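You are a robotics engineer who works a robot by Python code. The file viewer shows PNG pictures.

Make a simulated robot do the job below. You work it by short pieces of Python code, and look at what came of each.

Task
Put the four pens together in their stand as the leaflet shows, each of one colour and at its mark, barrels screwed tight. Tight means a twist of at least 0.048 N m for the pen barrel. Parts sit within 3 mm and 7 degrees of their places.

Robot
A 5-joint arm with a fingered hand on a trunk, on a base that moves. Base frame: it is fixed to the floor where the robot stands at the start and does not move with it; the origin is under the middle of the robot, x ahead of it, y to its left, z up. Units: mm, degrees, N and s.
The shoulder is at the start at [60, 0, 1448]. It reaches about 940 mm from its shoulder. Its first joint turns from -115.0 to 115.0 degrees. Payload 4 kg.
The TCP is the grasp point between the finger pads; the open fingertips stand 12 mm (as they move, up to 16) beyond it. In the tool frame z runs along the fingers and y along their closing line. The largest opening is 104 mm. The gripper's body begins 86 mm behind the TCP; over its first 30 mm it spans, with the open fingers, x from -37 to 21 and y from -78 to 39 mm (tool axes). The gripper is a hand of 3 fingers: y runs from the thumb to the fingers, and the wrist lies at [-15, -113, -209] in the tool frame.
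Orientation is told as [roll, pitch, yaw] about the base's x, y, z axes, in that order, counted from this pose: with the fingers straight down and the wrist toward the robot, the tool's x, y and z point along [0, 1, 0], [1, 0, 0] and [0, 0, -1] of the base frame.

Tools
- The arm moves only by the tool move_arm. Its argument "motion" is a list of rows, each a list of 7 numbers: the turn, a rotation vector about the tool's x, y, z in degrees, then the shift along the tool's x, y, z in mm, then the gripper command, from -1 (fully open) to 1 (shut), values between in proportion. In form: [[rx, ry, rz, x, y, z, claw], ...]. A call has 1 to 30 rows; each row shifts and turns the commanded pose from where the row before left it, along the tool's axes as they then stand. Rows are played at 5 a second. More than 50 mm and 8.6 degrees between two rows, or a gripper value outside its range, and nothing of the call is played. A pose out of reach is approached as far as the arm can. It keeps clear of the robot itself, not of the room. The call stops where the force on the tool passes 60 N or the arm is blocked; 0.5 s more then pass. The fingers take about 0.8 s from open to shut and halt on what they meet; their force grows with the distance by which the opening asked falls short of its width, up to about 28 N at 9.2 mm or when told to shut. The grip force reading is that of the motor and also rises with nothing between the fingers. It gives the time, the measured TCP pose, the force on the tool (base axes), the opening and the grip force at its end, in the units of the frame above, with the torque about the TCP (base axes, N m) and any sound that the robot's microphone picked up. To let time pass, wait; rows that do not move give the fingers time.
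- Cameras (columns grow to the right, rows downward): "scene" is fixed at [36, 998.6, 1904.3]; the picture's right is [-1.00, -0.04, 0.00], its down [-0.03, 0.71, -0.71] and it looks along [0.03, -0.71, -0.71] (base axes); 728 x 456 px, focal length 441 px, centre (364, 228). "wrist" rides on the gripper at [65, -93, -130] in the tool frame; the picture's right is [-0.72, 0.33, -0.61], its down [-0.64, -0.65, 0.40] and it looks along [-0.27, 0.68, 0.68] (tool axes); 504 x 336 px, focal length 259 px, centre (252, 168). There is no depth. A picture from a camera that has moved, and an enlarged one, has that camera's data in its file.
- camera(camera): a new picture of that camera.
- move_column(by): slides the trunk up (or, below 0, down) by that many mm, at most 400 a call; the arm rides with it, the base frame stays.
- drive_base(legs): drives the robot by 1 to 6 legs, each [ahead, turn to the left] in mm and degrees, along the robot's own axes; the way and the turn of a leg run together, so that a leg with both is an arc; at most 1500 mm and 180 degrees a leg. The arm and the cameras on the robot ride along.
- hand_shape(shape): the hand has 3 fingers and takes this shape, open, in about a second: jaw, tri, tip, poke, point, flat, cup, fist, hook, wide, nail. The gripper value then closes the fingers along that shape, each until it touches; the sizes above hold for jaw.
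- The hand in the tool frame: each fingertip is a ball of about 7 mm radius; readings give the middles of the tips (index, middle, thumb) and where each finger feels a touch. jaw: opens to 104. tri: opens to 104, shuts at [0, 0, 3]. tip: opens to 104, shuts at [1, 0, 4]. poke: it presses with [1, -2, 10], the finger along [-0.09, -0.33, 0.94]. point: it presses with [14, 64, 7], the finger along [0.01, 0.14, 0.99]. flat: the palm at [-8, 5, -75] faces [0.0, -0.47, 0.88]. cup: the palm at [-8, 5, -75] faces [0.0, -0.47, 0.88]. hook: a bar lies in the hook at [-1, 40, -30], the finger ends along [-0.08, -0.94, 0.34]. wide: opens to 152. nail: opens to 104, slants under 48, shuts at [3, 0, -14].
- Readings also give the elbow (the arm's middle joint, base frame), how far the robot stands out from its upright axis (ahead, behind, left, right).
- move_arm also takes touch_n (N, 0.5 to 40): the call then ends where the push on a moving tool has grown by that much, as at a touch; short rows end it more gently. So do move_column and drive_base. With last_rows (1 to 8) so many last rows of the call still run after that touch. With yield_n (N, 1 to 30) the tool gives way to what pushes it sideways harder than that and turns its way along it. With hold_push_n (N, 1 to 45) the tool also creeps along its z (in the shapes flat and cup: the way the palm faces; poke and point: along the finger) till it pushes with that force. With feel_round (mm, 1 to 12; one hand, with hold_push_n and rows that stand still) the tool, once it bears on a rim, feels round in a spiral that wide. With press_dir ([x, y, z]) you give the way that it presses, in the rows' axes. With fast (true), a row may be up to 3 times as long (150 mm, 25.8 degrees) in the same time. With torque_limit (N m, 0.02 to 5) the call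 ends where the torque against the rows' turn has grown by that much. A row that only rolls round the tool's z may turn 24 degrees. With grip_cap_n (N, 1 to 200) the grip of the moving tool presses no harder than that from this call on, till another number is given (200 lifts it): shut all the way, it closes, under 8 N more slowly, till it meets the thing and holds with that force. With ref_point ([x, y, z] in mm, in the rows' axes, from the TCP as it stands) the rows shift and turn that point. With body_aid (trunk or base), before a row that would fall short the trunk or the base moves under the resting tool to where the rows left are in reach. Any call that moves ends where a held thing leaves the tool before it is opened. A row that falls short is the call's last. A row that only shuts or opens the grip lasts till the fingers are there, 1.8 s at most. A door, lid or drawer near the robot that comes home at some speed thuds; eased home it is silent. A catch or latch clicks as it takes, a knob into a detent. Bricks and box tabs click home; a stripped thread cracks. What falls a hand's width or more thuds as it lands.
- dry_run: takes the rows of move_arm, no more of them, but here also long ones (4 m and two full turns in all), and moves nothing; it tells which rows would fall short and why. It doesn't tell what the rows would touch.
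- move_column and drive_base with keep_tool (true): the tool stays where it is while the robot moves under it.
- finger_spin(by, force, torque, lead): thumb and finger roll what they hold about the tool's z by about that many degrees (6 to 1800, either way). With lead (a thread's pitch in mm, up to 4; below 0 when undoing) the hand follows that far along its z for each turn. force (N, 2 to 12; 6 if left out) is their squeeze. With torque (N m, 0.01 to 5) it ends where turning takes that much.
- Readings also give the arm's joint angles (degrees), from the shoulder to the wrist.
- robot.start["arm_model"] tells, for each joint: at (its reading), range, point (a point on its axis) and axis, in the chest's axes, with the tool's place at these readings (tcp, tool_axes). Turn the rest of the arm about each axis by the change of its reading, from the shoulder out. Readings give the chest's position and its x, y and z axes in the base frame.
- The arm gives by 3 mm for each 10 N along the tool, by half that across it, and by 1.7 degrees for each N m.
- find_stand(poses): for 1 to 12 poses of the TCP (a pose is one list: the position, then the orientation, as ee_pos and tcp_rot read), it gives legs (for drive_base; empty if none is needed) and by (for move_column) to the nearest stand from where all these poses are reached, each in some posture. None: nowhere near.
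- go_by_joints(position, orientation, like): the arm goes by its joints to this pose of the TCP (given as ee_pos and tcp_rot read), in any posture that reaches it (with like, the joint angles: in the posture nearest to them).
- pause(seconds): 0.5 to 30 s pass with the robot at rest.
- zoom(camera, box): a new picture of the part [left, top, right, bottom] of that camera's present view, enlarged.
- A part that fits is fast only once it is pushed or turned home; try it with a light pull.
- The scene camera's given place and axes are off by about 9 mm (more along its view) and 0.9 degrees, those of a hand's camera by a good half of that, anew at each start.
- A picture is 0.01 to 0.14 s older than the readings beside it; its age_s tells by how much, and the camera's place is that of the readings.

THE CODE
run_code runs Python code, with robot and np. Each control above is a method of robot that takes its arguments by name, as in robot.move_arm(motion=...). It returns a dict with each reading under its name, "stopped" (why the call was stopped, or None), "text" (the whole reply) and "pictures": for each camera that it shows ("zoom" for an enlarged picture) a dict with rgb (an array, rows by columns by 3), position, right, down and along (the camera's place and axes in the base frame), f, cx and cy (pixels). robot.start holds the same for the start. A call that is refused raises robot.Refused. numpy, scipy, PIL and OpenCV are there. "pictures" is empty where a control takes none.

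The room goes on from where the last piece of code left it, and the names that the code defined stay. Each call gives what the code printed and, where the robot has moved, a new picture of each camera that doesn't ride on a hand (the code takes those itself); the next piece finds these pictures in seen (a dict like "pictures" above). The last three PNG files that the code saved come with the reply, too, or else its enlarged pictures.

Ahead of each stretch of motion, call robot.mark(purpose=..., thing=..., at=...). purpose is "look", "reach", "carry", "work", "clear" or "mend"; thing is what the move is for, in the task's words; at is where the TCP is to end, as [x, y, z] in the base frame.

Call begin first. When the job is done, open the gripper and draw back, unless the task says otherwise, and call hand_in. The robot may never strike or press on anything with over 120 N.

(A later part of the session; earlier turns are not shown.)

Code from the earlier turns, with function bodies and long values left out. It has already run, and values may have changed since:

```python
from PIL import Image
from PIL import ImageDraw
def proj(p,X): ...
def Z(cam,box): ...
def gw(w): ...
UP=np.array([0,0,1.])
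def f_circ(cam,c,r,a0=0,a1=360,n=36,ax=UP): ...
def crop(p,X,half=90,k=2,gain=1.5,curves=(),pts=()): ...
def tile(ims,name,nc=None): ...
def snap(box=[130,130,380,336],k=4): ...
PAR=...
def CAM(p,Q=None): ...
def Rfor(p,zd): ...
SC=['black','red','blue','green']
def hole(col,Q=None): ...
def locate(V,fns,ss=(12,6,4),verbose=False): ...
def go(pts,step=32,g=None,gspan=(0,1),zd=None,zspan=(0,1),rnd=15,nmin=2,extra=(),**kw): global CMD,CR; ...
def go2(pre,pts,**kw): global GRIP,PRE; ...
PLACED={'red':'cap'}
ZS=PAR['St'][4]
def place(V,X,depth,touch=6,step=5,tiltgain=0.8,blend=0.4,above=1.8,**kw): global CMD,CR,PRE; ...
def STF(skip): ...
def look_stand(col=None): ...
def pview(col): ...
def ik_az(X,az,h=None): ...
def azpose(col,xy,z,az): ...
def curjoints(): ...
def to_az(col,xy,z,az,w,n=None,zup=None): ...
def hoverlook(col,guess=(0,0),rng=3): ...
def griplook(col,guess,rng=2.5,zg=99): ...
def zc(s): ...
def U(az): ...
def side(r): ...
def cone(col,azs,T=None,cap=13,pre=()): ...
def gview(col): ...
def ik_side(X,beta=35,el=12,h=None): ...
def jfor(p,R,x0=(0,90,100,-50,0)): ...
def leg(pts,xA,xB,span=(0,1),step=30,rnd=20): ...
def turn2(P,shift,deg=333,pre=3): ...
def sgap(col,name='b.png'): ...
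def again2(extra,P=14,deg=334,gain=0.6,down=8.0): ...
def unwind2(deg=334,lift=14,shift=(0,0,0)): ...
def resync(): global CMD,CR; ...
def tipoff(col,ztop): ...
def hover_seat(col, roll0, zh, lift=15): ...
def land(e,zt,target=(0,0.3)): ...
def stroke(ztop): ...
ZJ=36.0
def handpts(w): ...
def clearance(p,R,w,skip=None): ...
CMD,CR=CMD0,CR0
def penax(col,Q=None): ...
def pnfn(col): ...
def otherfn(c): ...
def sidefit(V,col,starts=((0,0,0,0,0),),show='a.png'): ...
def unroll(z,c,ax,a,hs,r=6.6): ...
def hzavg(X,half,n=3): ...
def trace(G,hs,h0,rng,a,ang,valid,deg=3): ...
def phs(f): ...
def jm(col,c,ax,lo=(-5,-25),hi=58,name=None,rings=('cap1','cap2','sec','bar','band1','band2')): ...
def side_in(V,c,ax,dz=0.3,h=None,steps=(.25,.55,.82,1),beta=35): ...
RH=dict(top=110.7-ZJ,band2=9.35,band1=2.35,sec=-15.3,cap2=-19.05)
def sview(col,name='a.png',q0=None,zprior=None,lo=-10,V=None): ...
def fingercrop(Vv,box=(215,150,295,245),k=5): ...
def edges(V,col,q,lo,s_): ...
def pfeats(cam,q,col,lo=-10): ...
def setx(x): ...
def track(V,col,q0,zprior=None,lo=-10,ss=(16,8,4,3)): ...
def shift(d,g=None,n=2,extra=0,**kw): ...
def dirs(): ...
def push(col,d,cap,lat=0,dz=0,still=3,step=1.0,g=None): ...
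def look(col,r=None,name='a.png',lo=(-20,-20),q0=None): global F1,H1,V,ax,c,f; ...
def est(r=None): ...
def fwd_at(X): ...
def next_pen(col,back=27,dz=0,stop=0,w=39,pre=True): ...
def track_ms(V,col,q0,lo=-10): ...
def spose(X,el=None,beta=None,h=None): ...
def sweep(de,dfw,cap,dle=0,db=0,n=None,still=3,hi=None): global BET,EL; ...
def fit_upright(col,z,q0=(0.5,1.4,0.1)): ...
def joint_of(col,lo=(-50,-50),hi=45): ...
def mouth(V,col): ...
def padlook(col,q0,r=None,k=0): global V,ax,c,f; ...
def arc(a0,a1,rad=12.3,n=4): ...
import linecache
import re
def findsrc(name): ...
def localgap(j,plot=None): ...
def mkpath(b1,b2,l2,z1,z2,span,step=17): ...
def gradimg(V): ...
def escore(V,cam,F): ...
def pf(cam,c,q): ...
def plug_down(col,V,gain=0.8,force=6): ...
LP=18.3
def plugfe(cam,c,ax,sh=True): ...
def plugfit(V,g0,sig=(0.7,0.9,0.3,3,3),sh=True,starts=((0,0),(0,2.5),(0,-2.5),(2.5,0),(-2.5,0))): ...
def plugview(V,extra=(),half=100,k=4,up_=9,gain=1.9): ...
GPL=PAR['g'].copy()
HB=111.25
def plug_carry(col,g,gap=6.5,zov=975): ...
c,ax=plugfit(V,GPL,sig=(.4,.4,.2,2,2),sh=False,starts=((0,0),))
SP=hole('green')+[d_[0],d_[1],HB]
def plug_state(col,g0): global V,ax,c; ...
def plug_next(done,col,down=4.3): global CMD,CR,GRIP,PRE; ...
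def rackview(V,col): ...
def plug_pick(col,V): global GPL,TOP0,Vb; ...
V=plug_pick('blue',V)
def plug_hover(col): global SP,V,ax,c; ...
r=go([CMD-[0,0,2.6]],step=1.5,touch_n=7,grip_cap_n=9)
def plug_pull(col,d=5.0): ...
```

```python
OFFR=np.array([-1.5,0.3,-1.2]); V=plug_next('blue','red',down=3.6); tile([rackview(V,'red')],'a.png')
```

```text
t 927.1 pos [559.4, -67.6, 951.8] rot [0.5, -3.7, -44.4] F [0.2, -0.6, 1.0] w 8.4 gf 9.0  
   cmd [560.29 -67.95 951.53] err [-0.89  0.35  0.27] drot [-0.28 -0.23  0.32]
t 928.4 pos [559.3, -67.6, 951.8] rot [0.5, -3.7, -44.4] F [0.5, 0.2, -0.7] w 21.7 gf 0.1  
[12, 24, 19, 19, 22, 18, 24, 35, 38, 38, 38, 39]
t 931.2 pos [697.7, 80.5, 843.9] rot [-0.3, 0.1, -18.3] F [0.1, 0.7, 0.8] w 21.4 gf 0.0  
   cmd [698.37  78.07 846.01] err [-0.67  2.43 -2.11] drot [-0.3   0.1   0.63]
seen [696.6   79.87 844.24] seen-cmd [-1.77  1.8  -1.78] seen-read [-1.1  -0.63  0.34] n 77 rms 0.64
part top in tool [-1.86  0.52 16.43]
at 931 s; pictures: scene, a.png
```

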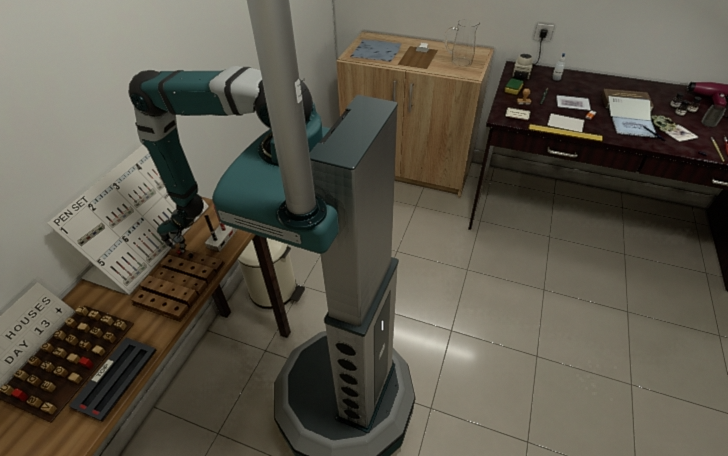

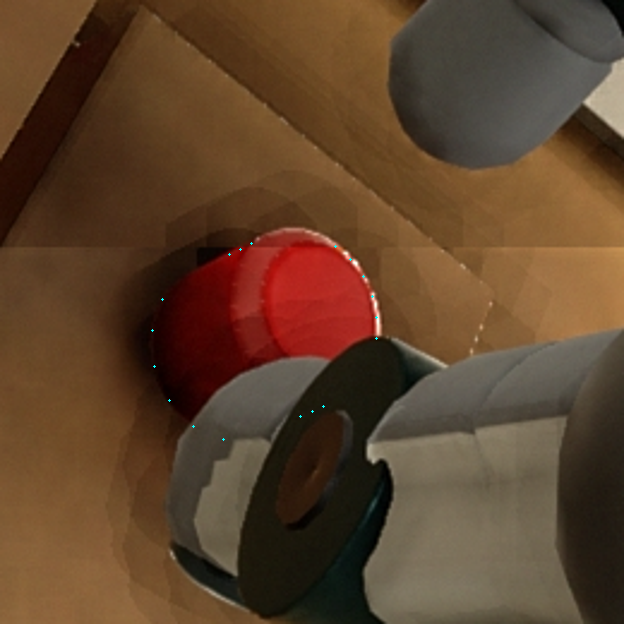

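```python
src=findsrc('plug_pick')
if src is None:
    for k in sorted(linecache.cache,reverse=True):
        s_=''.join(linecache.cache[k][2]) if k.startswith('code') else ''
        m=re.search(r'^def plug_pick\(.*?(?=^\S)',s_+'\nX',re.S|re.M)
        if m: src=(k,m.group(0)); break
exec(src[1].replace("else -0.9","else (-0.8 if last['contact_force'][2]>2.5 else -0.3)"))
V=plug_pick('red',V)
```

```text
t 932.3 pos [697.0, 78.6, 828.4] rot [-0.3, 0.0, -18.4] F [0.0, 0.3, 0.3] w 21.4 gf 0.1  
   cmd [698.58  76.88 830.14] err [-1.58  1.72 -1.74] drot [-0.3  -0.    0.66]
seen [696.92  77.66 829.47] seen-cmd [-1.66  0.79 -0.67] seen-read [-0.08 -0.94  1.07] n 66 rms 0.76
part top in tool [ 0.07 -0.48  1.66]
e [ 0.67 -0.28  1.11] F [0.0, 0.3, 0.3] None
t 933.8 pos [696.7, 79.5, 828.8] rot [-0.3, -0.2, -18.4] F [0.3, 0.2, 3.8] w 6.4 gf 6.0  
   cmd [698.54  77.46 829.14] err [-1.84  2.04 -0.34] drot [-0.3  -0.2   0.59]
   tips [1.1, 10.6, 4.6] [-0.3, -13.0, 2.3] touch [[1.6, 7.8, 5.8], None, [-0.8, -8.4, 3.8]]
seen [697.24  78.78 829.14] seen-cmd [-1.3   1.32  0.  ] seen-read [ 0.54 -0.72  0.34] n 67 rms 0.82
part top in tool [-1.09 -0.44  1.33]
t 935.0 pos [696.0, 78.8, 851.6] rot [-0.3, -0.1, -18.4] F [0.1, -0.2, -0.3] w 5.6 gf 3.0  
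   cmd [698.54  77.46 853.14] err [-2.54  1.34 -1.54] drot [-0.3  -0.1   0.59]
[[1.1, 10.6, 4.6], [-8.7, -3.1, -54.9], [-0.1, -13.5, 3.0]] [[-0.7, 4.5, 4.9], None, [-1.7, -7.9, 3.4]]
seen [695.32  78.4  851.92] seen-cmd [-3.22  0.94 -1.22] seen-read [-0.68 -0.4   0.32] n 81 rms 0.64
g [-2.   -0.22 19.17 -0.54  1.8 ] score -4.43 end in tool [-1.85 -0.71 19.17] | others [([-2.0, -0.2, 19.2, -0.5, 1.8], np.float64(-4.43)), ([-2.0, -0.2, 19.2, -0.5, 1.8], np.float64(-4.43)), ([-2.0, -0.2, 19.2, -0.5, 1.8], np.float64(-4.43))]
at 935 s; pictures: scene, a.png
```

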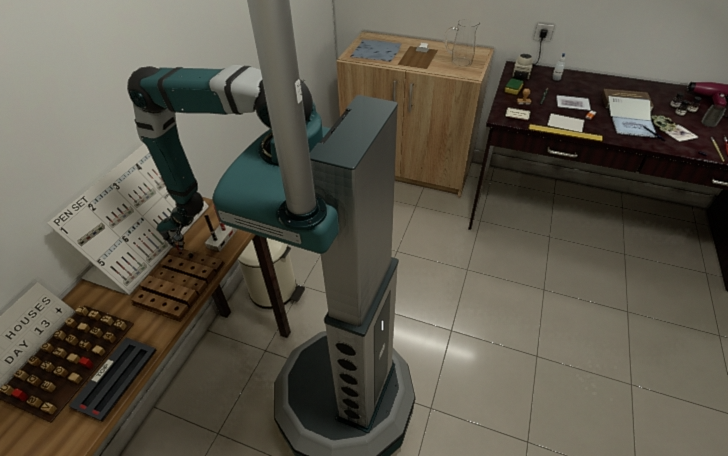

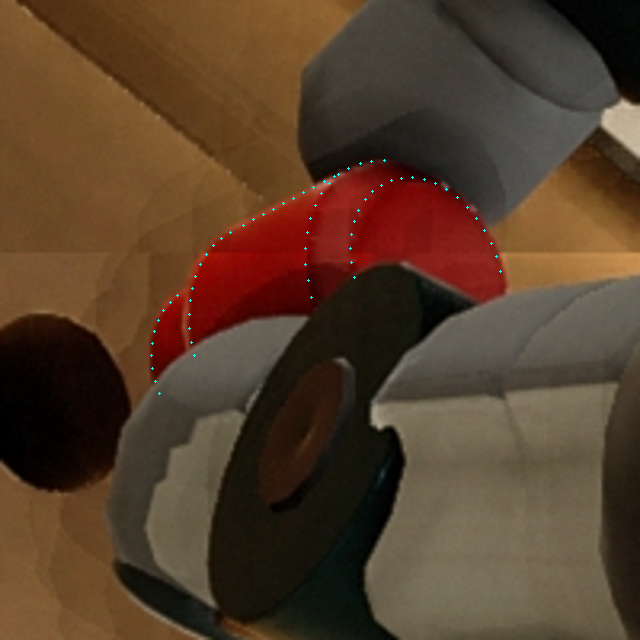

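```python
OFFS=np.array([-0.1,0.4,-1.0]); plug_hover('red')
```

```text
hand [np.float64(35.0), np.float64(35.0), np.float64(46.0), np.float64(45.0), np.float64(40.0), np.float64(33.0), np.float64(21.0), np.float64(25.0), np.float64(20.0), np.float64(12.0)] plug end [106.  97.  86.  73.  59.  50.  34.  34.  19.   8.]
t 937.5 pos [576.3, -19.7, 963.0] rot [-0.5, -2.0, -36.4] F [0.2, 0.1, 0.5] w 5.0 gf 3.4  
   cmd [577.   -20.55 965.46] err [-0.7   0.85 -2.46] drot [ 0.04 -0.2   0.19]
   tips [1.1, 10.6, 4.6] [1.4, -14.3, 4.3] touch [[-1.0, 5.8, 5.5], None, [-2.1, -8.5, 3.6]]
seen [576.18 -20.21 963.56] seen-cmd [-0.82  0.34 -1.9 ] seen-read [-0.12 -0.51  0.56] n 111 rms 0.26
g [-2.06  0.05 19.09 -0.39  1.96] score -3.75 end in tool [-1.95 -0.49 19.09] | others [([-2.1, 0.0, 19.1, -0.4, 2.0], np.float64(-3.75)), ([-2.1, 0.0, 19.1, -0.4, 2.0], np.float64(-3.75)), ([-2.1, 0.0, 19.1, -0.4, 2.0], np.float64(-3.75))]
red top offset [-0.48  0.24]
end - mouth [-0.05 -0.51  5.69] axis [0.01 0.  ]
at 937 s; pictures: scene, a.png
```

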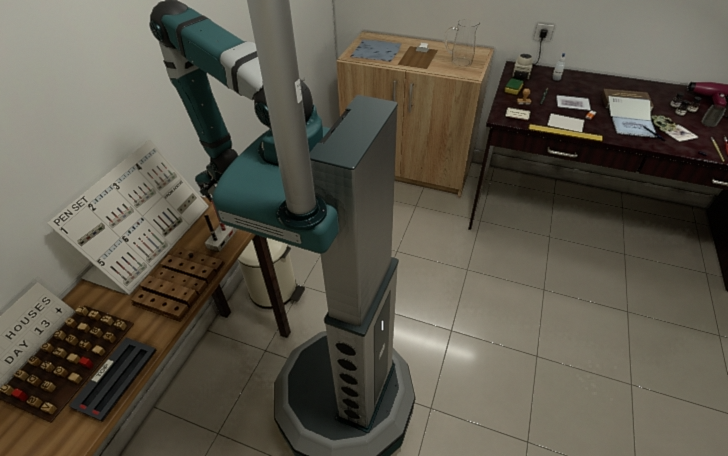

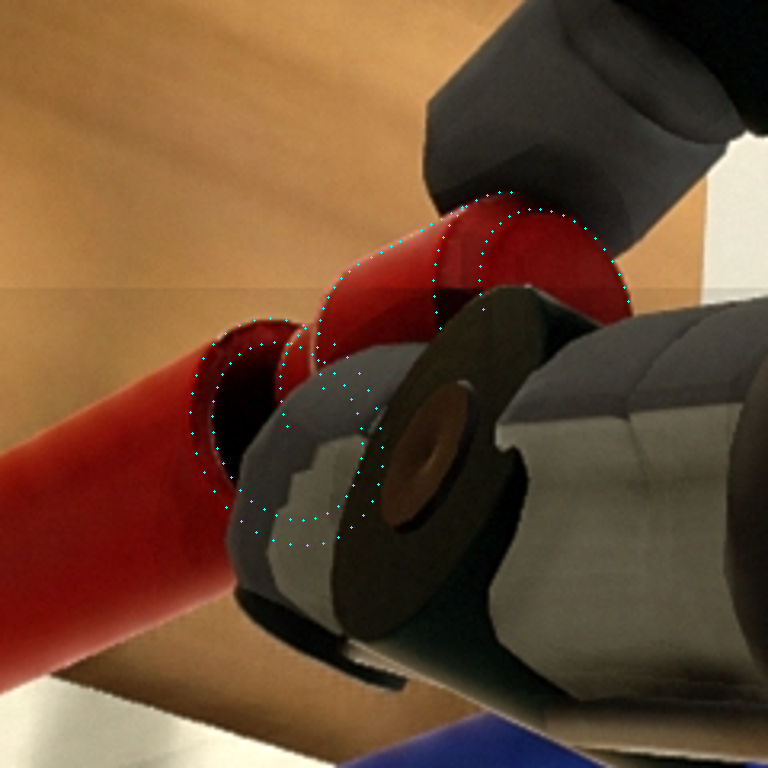

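```python
PAR['g']=(PAR['g']+GPL)/2
r=place(V,SP,9.0,touch=6,step=3,tiltgain=1.0,blend=0.3,above=2.0,grip_cap_n=7)
plug_state('red',PAR['g'].copy())
```

```text
t 939.5 pos [575.7, -18.7, 950.7] rot [-0.6, -2.0, -36.4] F [0.0, -0.4, 2.2] w 6.6 gf 3.4  
   cmd [576.93 -20.17 950.82] err [-1.23  1.47 -0.12] drot [-0.13 -0.12  0.25]
   tips [1.5, 10.0, 4.0] [1.3, -13.6, 3.4] touch [[-1.2, 6.0, 3.7], None, [-0.9, -8.0, 4.6]] []
seen [576.02 -19.9  950.19] seen-cmd [-0.92  0.27 -0.62] seen-read [ 0.32 -1.2  -0.51] n 102 rms 0.20
g [-2.31 -0.17 19.03  2.34  2.14] score -2.78 end in tool [-2.94 -0.75 19.03] | others [([-2.3, -0.2, 19.1, 2.3, 2.2], np.float64(-2.77))]
end - hole [ -1.51  -0.63 103.64]  head bottom above barrel top -1.62 axis [1.83 2.17]
at 940 s; pictures: scene, a.png
```

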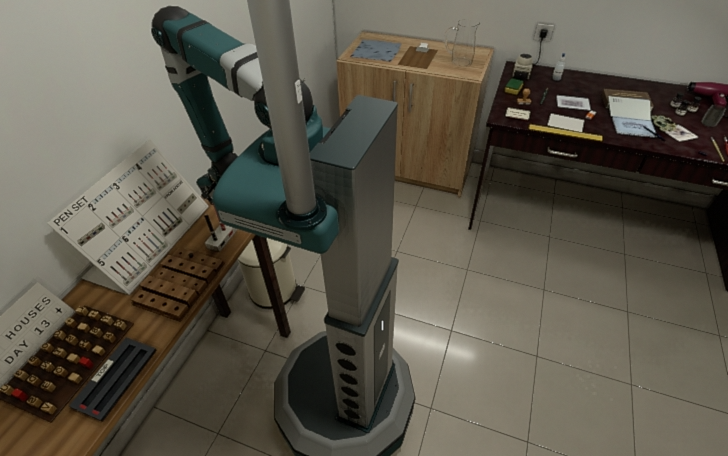

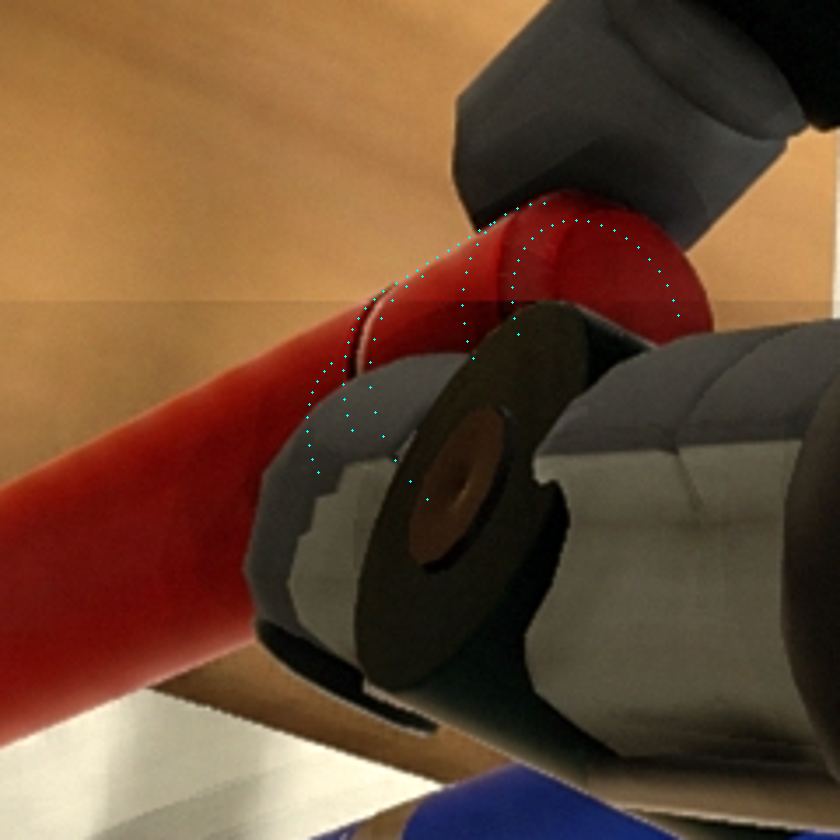

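```python
robot.mark(purpose='work',thing='red end plug',at=(CMD-[0,0,2.5]).tolist())
r=go2([[0,0,0,0,0,0,1]],[CMD-[0,0,2.8]],step=1.5,touch_n=8,grip_cap_n=10); print(r.get('touch'),[l for l in r['text'].split('\n') if 'hear' in l])
g0=GPL.copy(); g0[2]-=2.8; plug_state('red',g0)
```

```text
t 940.8 pos [575.8, -19.5, 949.0] rot [-0.6, -2.0, -36.4] F [-0.3, 0.9, 5.3] w 5.8 gf 10.8  
   cmd [576.93 -20.17 948.02] err [-1.13  0.67  0.98] drot [-0.13 -0.12  0.25]
[[-0.7, 4.6, 4.5], None, [-1.9, -6.6, 2.6]] ['heard: snap']
seen [576.05 -20.16 948.71] seen-cmd [-0.88  0.    0.69] seen-read [ 0.25 -0.66 -0.29] n 94 rms 0.22
g [-2.65 -0.36 16.16  1.02  2.78] score -3.70 end in tool [-2.88 -0.97 16.16] | others [([-2.7, -0.3, 16.2, 1.1, 2.8], np.float64(-3.7))]
end - hole [ -1.67  -0.64 105.01]  head bottom above barrel top -0.24 axis [1.54 0.78]
at 941 s; pictures: scene, a.png
```

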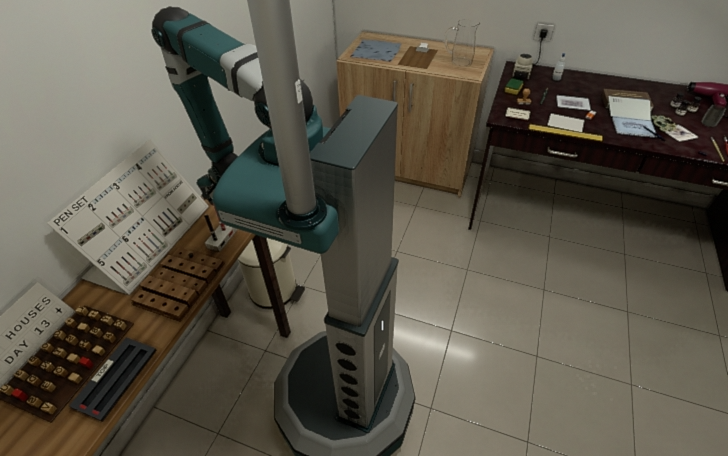

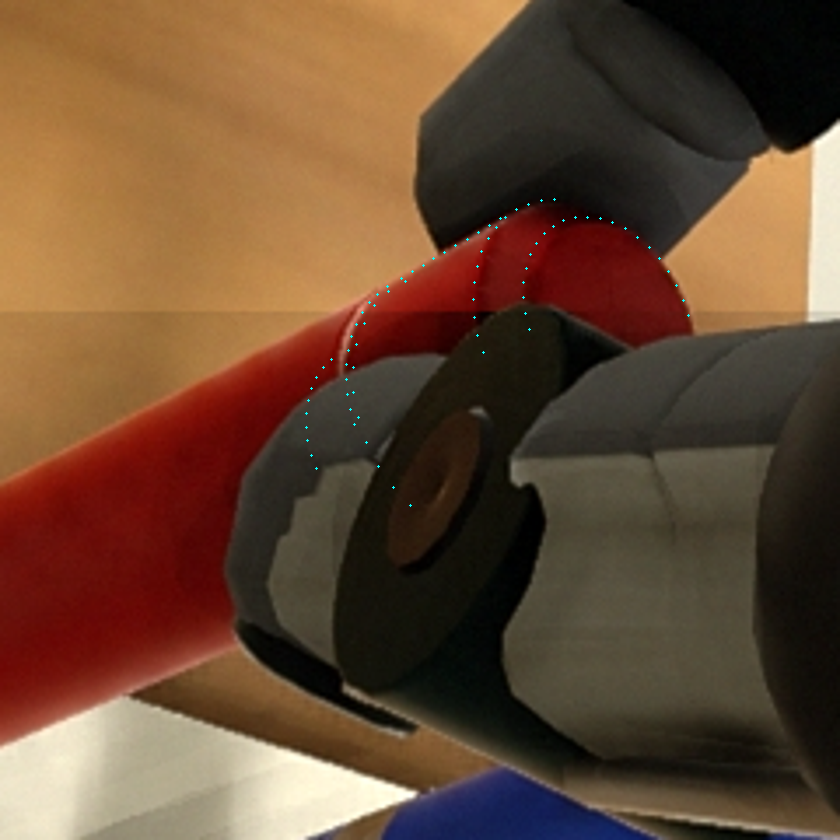

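```python
def plug_pull(col,d=5.0,cap=6):
    robot.mark(purpose='work',thing=f'{col} end plug',at=(CMD+[0,0,d]).tolist())
    V0=V; g0=PAR['g'].copy(); r=go([CMD+[0,0,d]],step=3,grip_cap_n=cap); plug_state(col,g0); cam=CAM(V); cam0=CAM(V0)
    tile([plugview(V,half=120,k=2.2,up_=3)]+[crop(v,proj(k_,hole(col)+[0,0,25]),120,2.2,1.9,curves=[proj(k_,f_circ(k_,hole(col)+[0,0,ZJ+RH[q]],6.6,-60,60,10)[0]) for q in('band2','cap1')]) for v,k_ in((V0,cam0),(V,cam))],'a.png',3)
plug_pull('red',5.5)
```

```text
t 941.9 pos [576.0, -17.9, 952.1] rot [-0.6, -2.0, -36.4] F [0.7, 0.8, 0.2] w 6.0 gf 2.7  
   cmd [576.93 -20.17 953.52] err [-0.93  2.27 -1.42] drot [-0.13 -0.12  0.25]
seen [575.54 -19.78 951.95] seen-cmd [-1.39  0.38 -1.57] seen-read [-0.46 -1.88 -0.15] n 98 rms 0.23
g [-2.67 -0.5  16.9   0.44  1.58] score -3.71 end in tool [-2.78 -0.87 16.9 ] | others [([-2.7, -0.6, 16.8, 0.5, 1.5], np.float64(-3.7))]
end - hole [ -2.04  -0.26 107.51]  head bottom above barrel top 2.26 axis [0.29 1.  ]
at 942 s; pictures: scene, a.png
```

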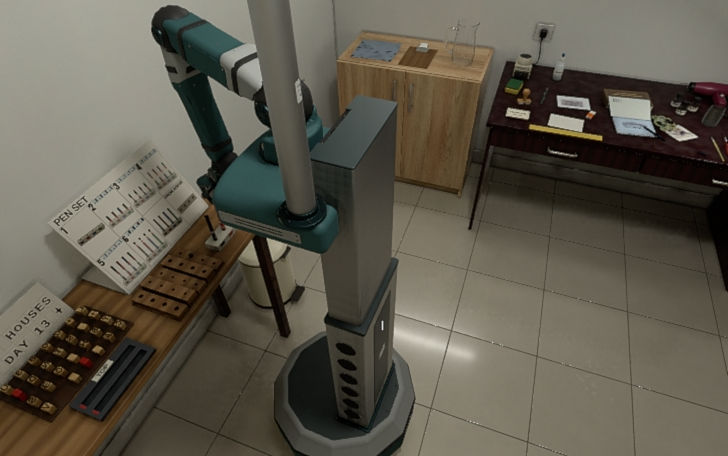

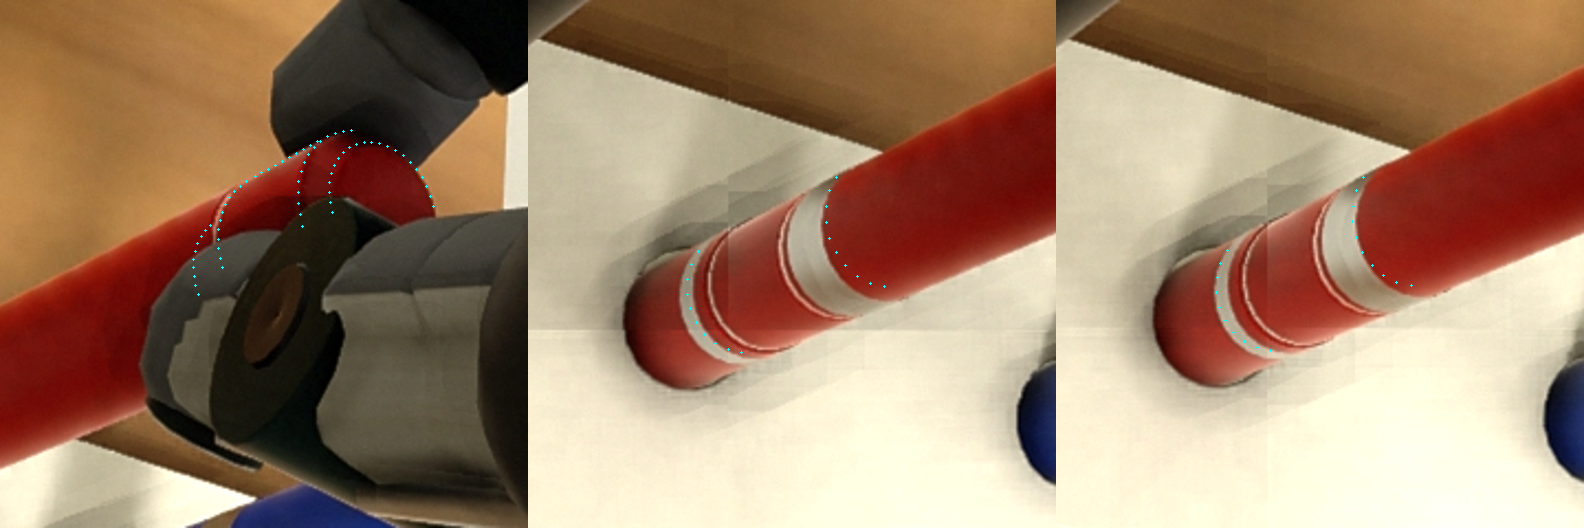

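```python
OFFR=np.array([-1.6,1.0,-1.4]); V=plug_next('red','black',down=3.0); tile([rackview(V,'black')],'a.png')
```

```text
t 942.7 pos [576.8, -19.0, 950.7] rot [-0.6, -2.0, -36.4] F [0.0, 0.1, 0.7] w 6.1 gf 2.6  
   cmd [576.93 -20.17 950.52] err [-0.13  1.17  0.18] drot [-0.13 -0.12  0.25]
t 943.9 pos [576.7, -19.0, 950.7] rot [-0.6, -1.9, -36.4] F [-0.2, 0.2, 0.8] w 22.6 gf 0.1  
[12, 24, 20, 18, 33, 41, 47, 50, 52, 50, 50]
t 946.5 pos [655.3, 91.2, 843.5] rot [-0.1, -0.1, -18.7] F [-0.4, 0.0, 0.4] w 22.5 gf 0.0  
   cmd [657.53  90.68 846.21] err [-2.23  0.52 -2.71] drot [-0.1 -0.1  0.4]
seen [655.17  91.54 844.76] seen-cmd [-2.36  0.86 -1.45] seen-read [-0.13  0.34  1.26] n 112 rms 0.52
part top in tool [-0.18  0.43 16.95]
at 947 s; pictures: scene, a.png
```

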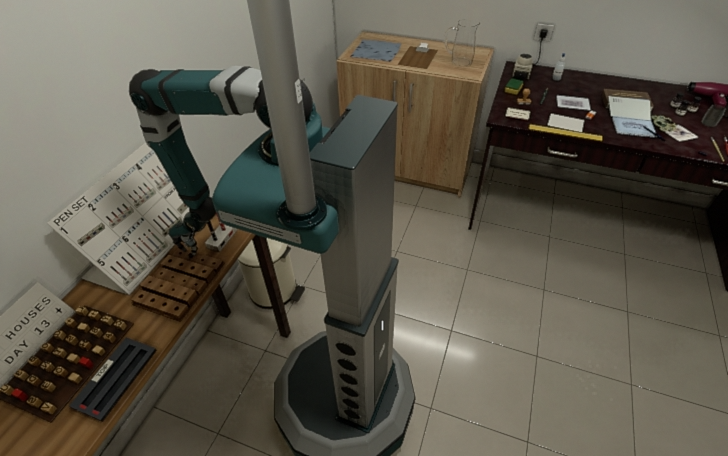

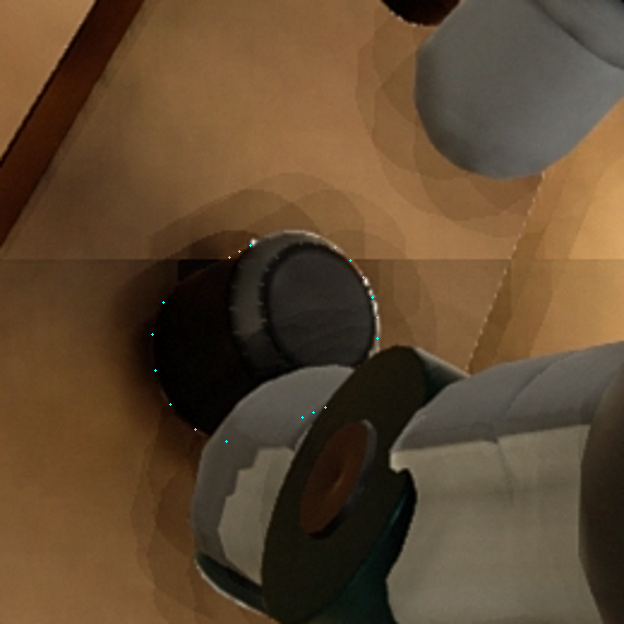

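```python
PIN=np.array([-0.1,0.0]); V=plug_pick('black',V)
```

```text
t 947.8 pos [657.1, 90.6, 828.5] rot [-0.1, -0.1, -18.7] F [0.5, 0.2, 0.8] w 22.5 gf 0.0  
   cmd [657.79  90.38 829.81] err [-0.69  0.22 -1.31] drot [-0.1  -0.1   0.43]
seen [656.14  90.96 829.13] seen-cmd [-1.66  0.58 -0.68] seen-read [-0.96  0.36  0.63] n 92 rms 0.63
part top in tool [ 0.02 -0.63  1.32]
e [ 0.12 -0.63  0.77] F [0.5, 0.2, 0.8] None
t 948.9 pos [656.9, 90.4, 828.3] rot [-0.1, -0.2, -18.7] F [0.0, 0.0, 1.6] w 7.5 gf 4.0  
   cmd [657.35  90.63 829.12] err [-0.45 -0.23 -0.82] drot [-0.1  -0.2   0.42]
   tips [0.8, 10.5, 3.4] [0.3, -14.0, 3.0] touch [[0.7, 7.3, 5.4], None, [0.9, -9.5, 6.0]]
seen [656.07  90.77 828.98] seen-cmd [-1.28  0.14 -0.14] seen-read [-0.83  0.37  0.68] n 96 rms 0.63
part top in tool [ 0.22 -0.63  1.17]
t 950.0 pos [655.5, 90.5, 851.5] rot [-0.1, -0.2, -18.7] F [0.2, 0.4, -0.1] w 11.2 gf 3.2  
   cmd [657.35  90.63 853.12] err [-1.85 -0.13 -1.62] drot [-0.1  -0.2   0.42]
[[1.2, 12.2, 4.3], [-8.1, -3.4, -52.9], [-0.2, -13.1, 3.0]] [[1.6, 7.0, 4.6], None, [1.4, -6.6, 3.0]]
seen [656.29  90.75 852.21] seen-cmd [-1.05  0.12 -0.91] seen-read [0.79 0.25 0.71] n 133 rms 0.48
g [ 0.37  1.27 18.89 -0.01  3.97] score -5.61 end in tool [ 0.37  0.2  18.89] | others [([0.4, 1.3, 18.9, -0.0, 4.0], np.float64(-5.61)), ([0.4, 1.3, 18.9, 0.0, 4.0], np.float64(-5.61)), ([0.3, 1.2, 18.9, -0.2, 3.2], np.float64(-5.6))]
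at 950 s; pictures: scene, a.png
```

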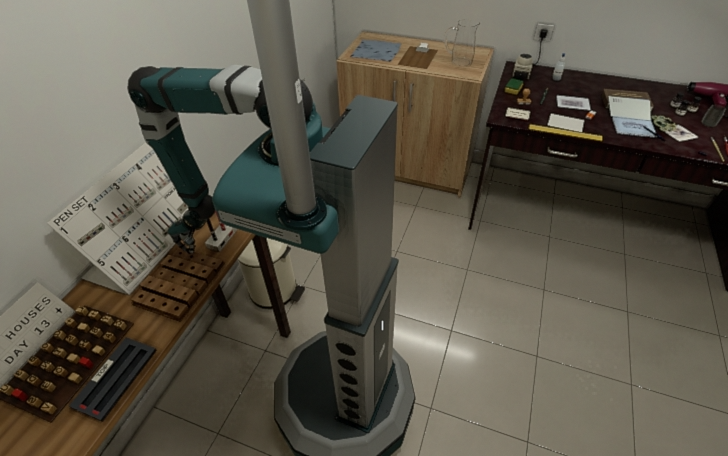

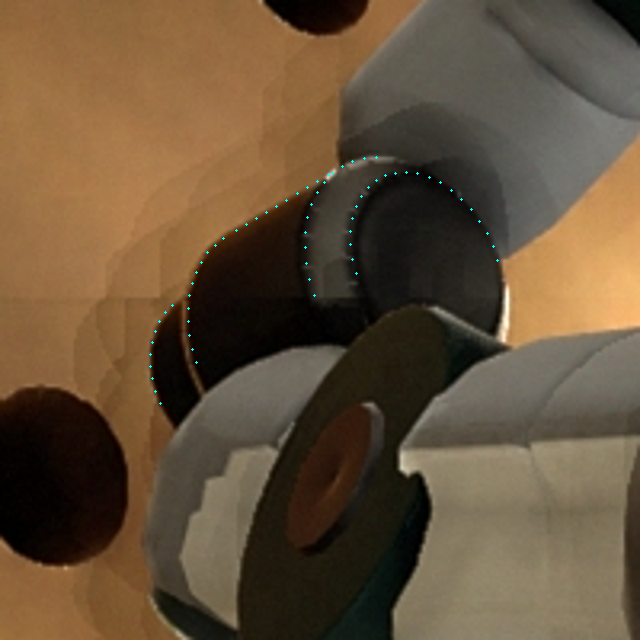

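```python
OFFS=np.array([-0.7,0.3,-1.4]); plug_hover('black')
```

```text
hand [np.float64(50.0), np.float64(51.0), np.float64(48.0), np.float64(44.0), np.float64(40.0), np.float64(28.0), np.float64(20.0), np.float64(11.0)] plug end [82. 75. 67. 57. 53. 34. 19.  8.]
t 952.0 pos [588.4, 27.8, 964.6] rot [-0.1, -3.8, -30.7] F [-1.5, -0.4, -1.1] w 10.8 gf 3.2  
   cmd [590.32  25.99 965.52] err [-1.92  1.81 -0.92] drot [-0.09  0.17  0.22]
   tips [1.2, 12.2, 4.3] [-0.2, -13.1, 3.0] touch [[2.7, 6.7, 4.0], None, [1.2, -7.5, 2.6]]
seen [587.81  26.96 964.82] seen-cmd [-2.51  0.97 -0.7 ] seen-read [-0.59 -0.84  0.22] n 192 rms 0.19
g [ 0.61  1.08 18.91  0.69  4.88] score -4.19 end in tool [ 0.43 -0.23 18.91] | others [([0.6, 1.1, 18.9, 0.7, 4.9], np.float64(-4.19)), ([0.6, 1.1, 18.9, 0.7, 4.9], np.float64(-4.19)), ([0.6, 1.1, 18.9, 0.7, 4.9], np.float64(-4.19))]
black top offset [-0.2   0.36]
end - mouth [-1.93  0.59  7.15] axis [1.09 0.11]
at 952 s; pictures: scene, a.png
```

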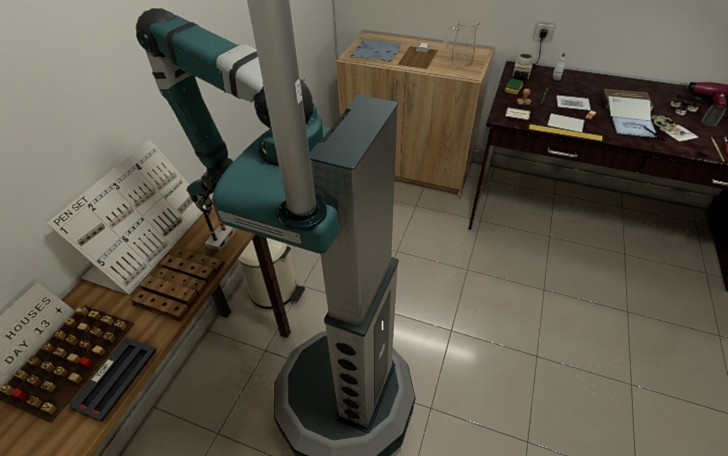

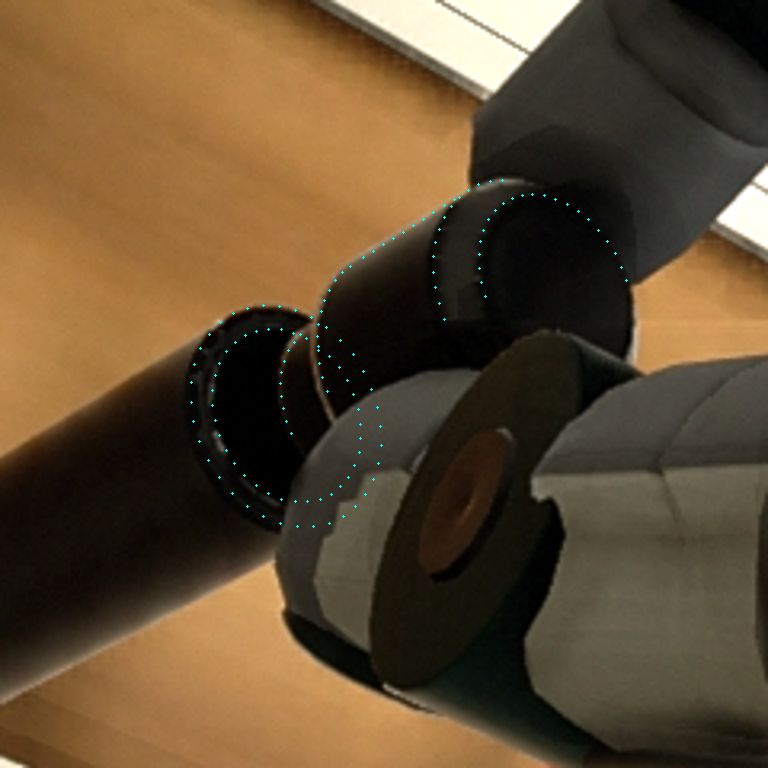

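```python
PAR['g']=(PAR['g']+GPL)/2
r=place(V,SP,4.5,touch=4,step=3,tiltgain=1.0,blend=0.5,above=2.2,grip_cap_n=6)
plug_state('black',PAR['g'].copy())
if not r['stopped'] and r['contact_force'][2]<2.5 and (c+ax*(LP-12.3))[2]-ZS-HB<3.5:
    robot.mark(purpose='work',thing='black end plug',at=(CMD-[0,0,3]).tolist())
    r=go2([[0,0,0,0,0,0,1]],[CMD-[0,0,4.6]],step=2,touch_n=7,grip_cap_n=10); print(r.get('touch'),[l for l in r['text'].split('\n') if 'hear' in l])
    g0=PAR['g'].copy(); g0[2]-=.5; plug_state('black',g0)
```

```text
t 953.7 pos [591.1, 27.5, 952.4] rot [0.1, -4.5, -30.8] F [0.0, 0.9, -0.4] w 10.9 gf 3.5  
   cmd [591.01  25.87 953.83] err [ 0.09  1.63 -1.43] drot [-0.24 -0.08  0.54]
   tips [1.2, 12.2, 4.3] [-0.2, -13.1, 3.0] touch [[2.1, 6.1, 4.0], None, [1.3, -6.8, 3.2]] []
seen [590.63  26.42 953.03] seen-cmd [-0.37  0.55 -0.81] seen-read [-0.47 -1.08  0.63] n 102 rms 0.14
g [ 0.64  1.02 18.79  0.78  4.92] score -4.04 end in tool [ 0.43 -0.3  18.79] | others [([0.7, 1.0, 18.7, 0.8, 4.8], np.float64(-4.04))]
end - hole [  0.77   0.4  106.72]  head bottom above barrel top 1.47 axis [0.74 0.31]
t 955.2 pos [589.2, 27.7, 950.2] rot [0.1, -4.6, -30.8] F [0.4, -0.8, 4.4] w 9.5 gf 9.9  
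   cmd [591.01  25.87 949.23] err [-1.81  1.83  0.97] drot [-0.24 -0.18  0.54]
[[2.1, 7.3, 3.6], None, [1.5, -7.0, 4.0]] ['heard: snap']
seen [590.41  25.68 949.79] seen-cmd [-0.6  -0.19  0.56] seen-read [ 1.21 -2.02 -0.41] n 114 rms 0.23
g [ 1.15  1.23 17.54  1.39  6.58] score -3.97 end in tool [ 0.81 -0.38 17.54] | others [([1.0, 1.2, 18.5, -0.3, 5.6], np.float64(-3.79))]
end - hole [  0.61   0.06 104.74]  head bottom above barrel top -0.52 axis [2.38 0.04]
at 955 s; pictures: scene, a.png
```

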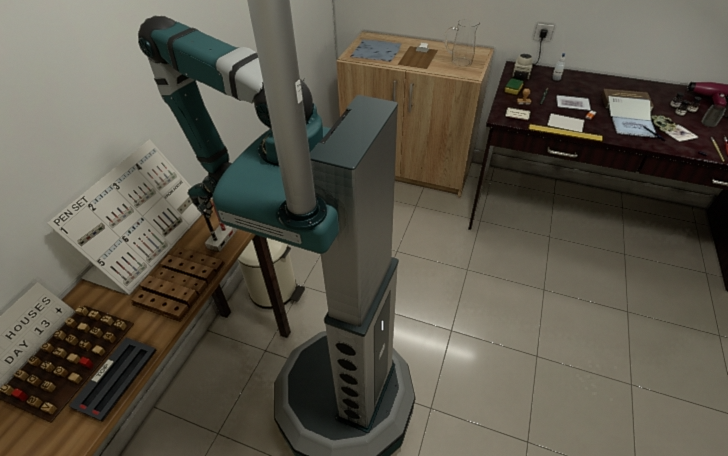

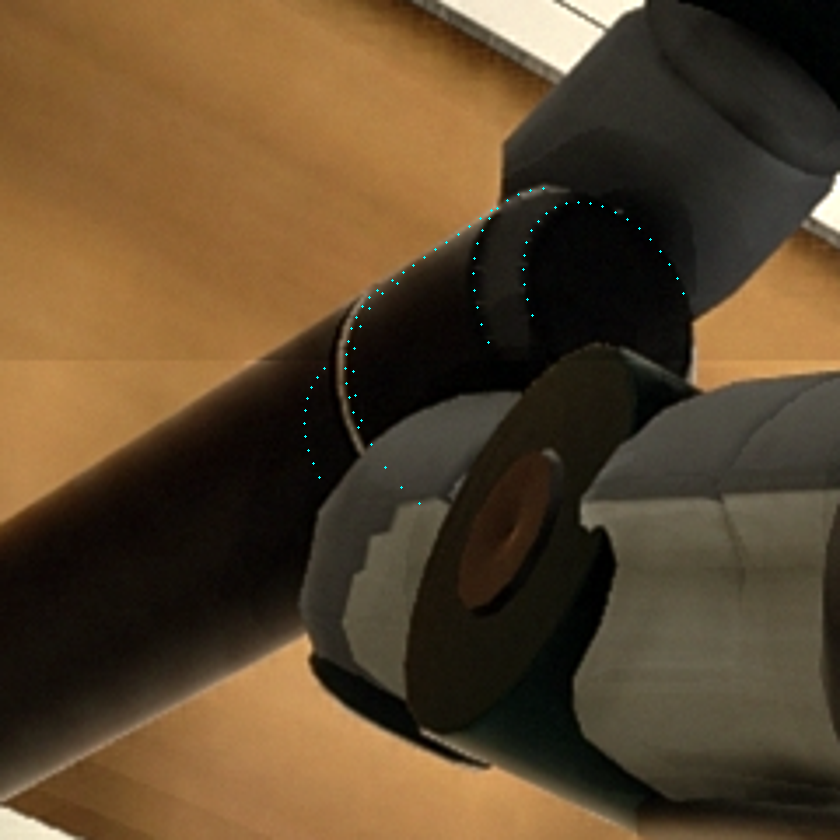

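```python
plug_pull('black',5.5,cap=8)
```

```text
t 956.3 pos [590.3, 26.3, 952.9] rot [0.0, -4.3, -30.9] F [1.3, 0.1, -0.7] w 10.7 gf 3.4  
   cmd [591.01  25.87 954.73] err [-0.71  0.43 -1.83] drot [-0.34  0.12  0.44]
seen [590.81  25.82 953.26] seen-cmd [-0.2  -0.05 -1.47] seen-read [ 0.51 -0.48  0.36] n 102 rms 0.17
g [ 1.39  1.03 18.16  1.81  7.45] score -3.94 end in tool [ 0.93 -0.88 18.16] | others [([1.4, 0.9, 17.9, 0.6, 6.7], np.float64(-3.9))]
end - hole [  0.63   0.56 107.54]  head bottom above barrel top 2.28 axis [ 3.52 -0.14]
at 956 s; pictures: scene, a.png
```

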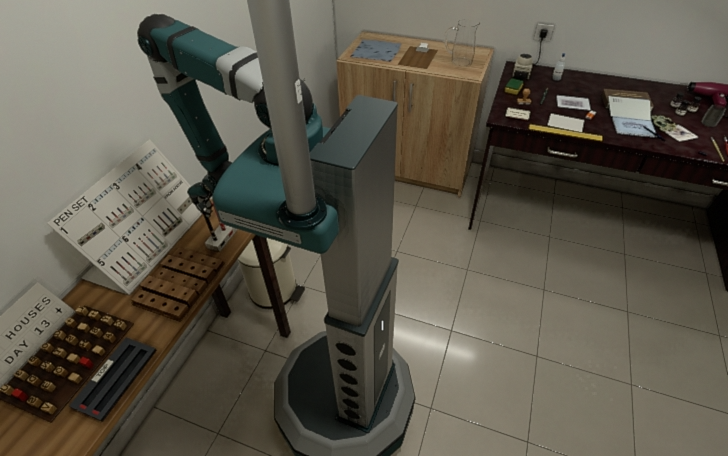

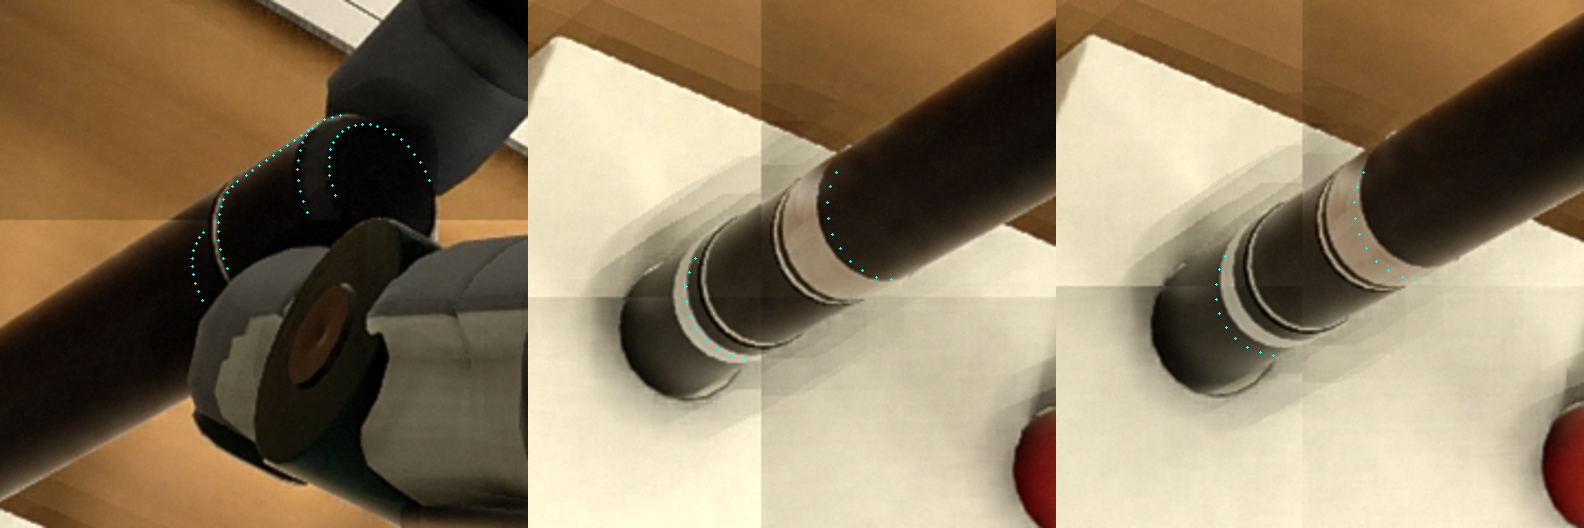

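```python
cp=np.array([65,-93,-130.]); cr,cd,ca=np.array([-0.72,0.33,-0.61]),np.array([-0.64,-0.65,0.40]),np.array([-0.27,0.68,0.68])
for P in [(540,20,1010),(500,20,1010),(480,40,1000),(470,0,1020),(500,-30,1030),(450,-20,1000),(520,70,1010)]:
    P=np.array(P,float); R=Rfor(P,-UP); out=[]
    for c_ in SC:
        for z_ in(0,123):
            d=R.T@(hole(c_)+[0,0,z_]-P)-cp; out.append((int(252+259*(d@cr)/(d@ca)),int(168+259*(d@cd)/(d@ca))))
    print(P,out,clearance(P,R,60))
full=robot.camera(camera='wrist')['pictures']['wrist']; Image.fromarray(np.clip(full['rgb']*1.3,0,255).astype(np.uint8)).resize((1008,672)).save('a.png')
```

```text
[ 540.   20. 1010.] [(147, 217), (194, 179), (184, 230), (240, 199), (217, 240), (278, 216), (246, 250), (311, 230)] [ 55. 171. 196.]
[ 500.   20. 1010.] [(141, 186), (185, 139), (179, 198), (230, 159), (212, 208), (267, 176), (240, 217), (299, 190)] [ 68. 173. 196.]
[ 480.   40. 1000.] [(160, 169), (207, 119), (195, 182), (248, 140), (225, 193), (282, 158), (252, 203), (311, 173)] [ 81. 168. 186.]
[ 470.    0. 1020.] [(110, 168), (142, 113), (151, 178), (193, 132), (186, 186), (234, 147), (216, 193), (268, 159)] [ 94. 187. 206.]
[ 500.  -30. 1030.] [(82, 196), (107, 147), (128, 204), (167, 163), (167, 211), (214, 177), (201, 217), (252, 187)] [ 79. 192. 217.]
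[ 450.  -20. 1000.] [(80, 148), (105, 77), (128, 158), (168, 99), (168, 165), (216, 116), (202, 172), (254, 129)] [ 90. 172. 186.]
[ 520.   70. 1010.] [(189, 207), (243, 171), (220, 221), (278, 193), (247, 234), (309, 211), (272, 246), (336, 227)] [ 67. 172. 196.]
at 956 s; pictures: a.png
```

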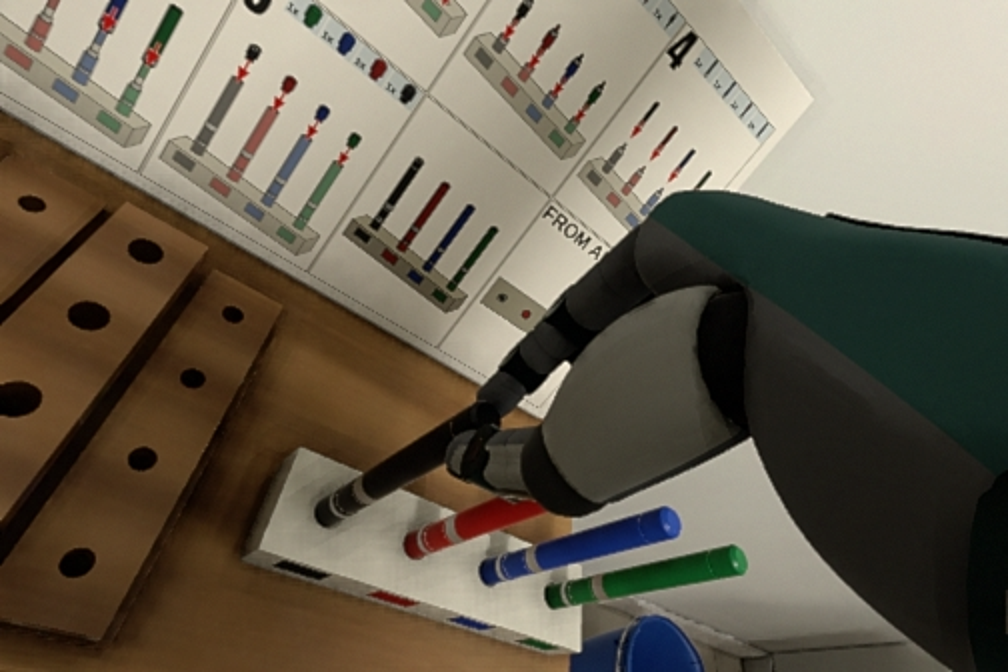

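```python
PLACED['black']='plug'
robot.mark(purpose='work',thing='black end plug',at=(CMD-[0,0,3.6]).tolist())
r=go([CMD-[0,0,3.6]],step=3)
END=np.array([462.,-10,1020])
robot.mark(purpose='clear',thing='black end plug',at=END.tolist())
r=go2([[0,0,0,0,0,0,gw(24)]],[CMD+[0,0,38],END],step=32,g=-1,gspan=(0.3,0.95),zd=-UP,rnd=20,grip_cap_n=200)
full=robot.camera(camera='wrist')['pictures']['wrist']; Image.fromarray(np.clip(full['rgb']*1.3,0,255).astype(np.uint8)).resize((1008,672)).save('a.png')
V=look_stand(); cam=CAM(V)
V=snap([60,70,300,250]); locate(V,STF([]),ss=(10,6,4)); cam=CAM(V)
im=Image.fromarray(np.clip(V['rgb']*1.5,0,255).astype(np.uint8)); d=ImageDraw.Draw(im)
for c_ in SC:
    for z_,r_,a_ in((ZJ+RH['cap1'],6.9,70),(ZJ+RH['band2'],6.6,70),(HB+0.3,6.6,70),(HB+12.3,5.0,180)):
        for q in proj(cam,f_circ(cam,hole(c_)+[0,0,z_],r_,-a_,a_,10)[0]): d.ellipse([q[0]-1,q[1]-1,q[0]+1,q[1]+1],fill=(0,255,255))
im.save('b.png')
z=Z('scene',[185,200,255,262]); Image.fromarray(np.clip(z['rgb']*1.5,0,255).astype(np.uint8)).save('c.png')
```

```text
t 957.0 pos [590.9, 26.4, 950.7] rot [0.1, -4.4, -30.8] F [0.0, 0.3, 0.0] w 10.8 gf 4.1  
   cmd [591.01  25.87 951.13] err [-0.11  0.53 -0.43] drot [-0.24  0.02  0.54]
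t 959.9 pos [463.2, -10.0, 1019.8] rot [-0.3, -0.2, -47.8] F [-0.3, 0.4, -0.8] w 98.3 gf 0.0  
   cmd [ 462.  -10. 1020.] err [ 1.2  0.  -0.2] drot [-0.3  -0.2   0.46]
seen [ 462.78  -10.16 1019.56] seen-cmd [ 0.78 -0.16 -0.44] seen-read [-0.42 -0.16 -0.24] n 123 rms 0.32
seen [ 462.82  -10.16 1019.49] seen-cmd [ 0.82 -0.16 -0.51] seen-read [-0.38 -0.16 -0.31] n 122 rms 0.31
at 960 s; pictures: scene, a.png, b.png, c.png
```

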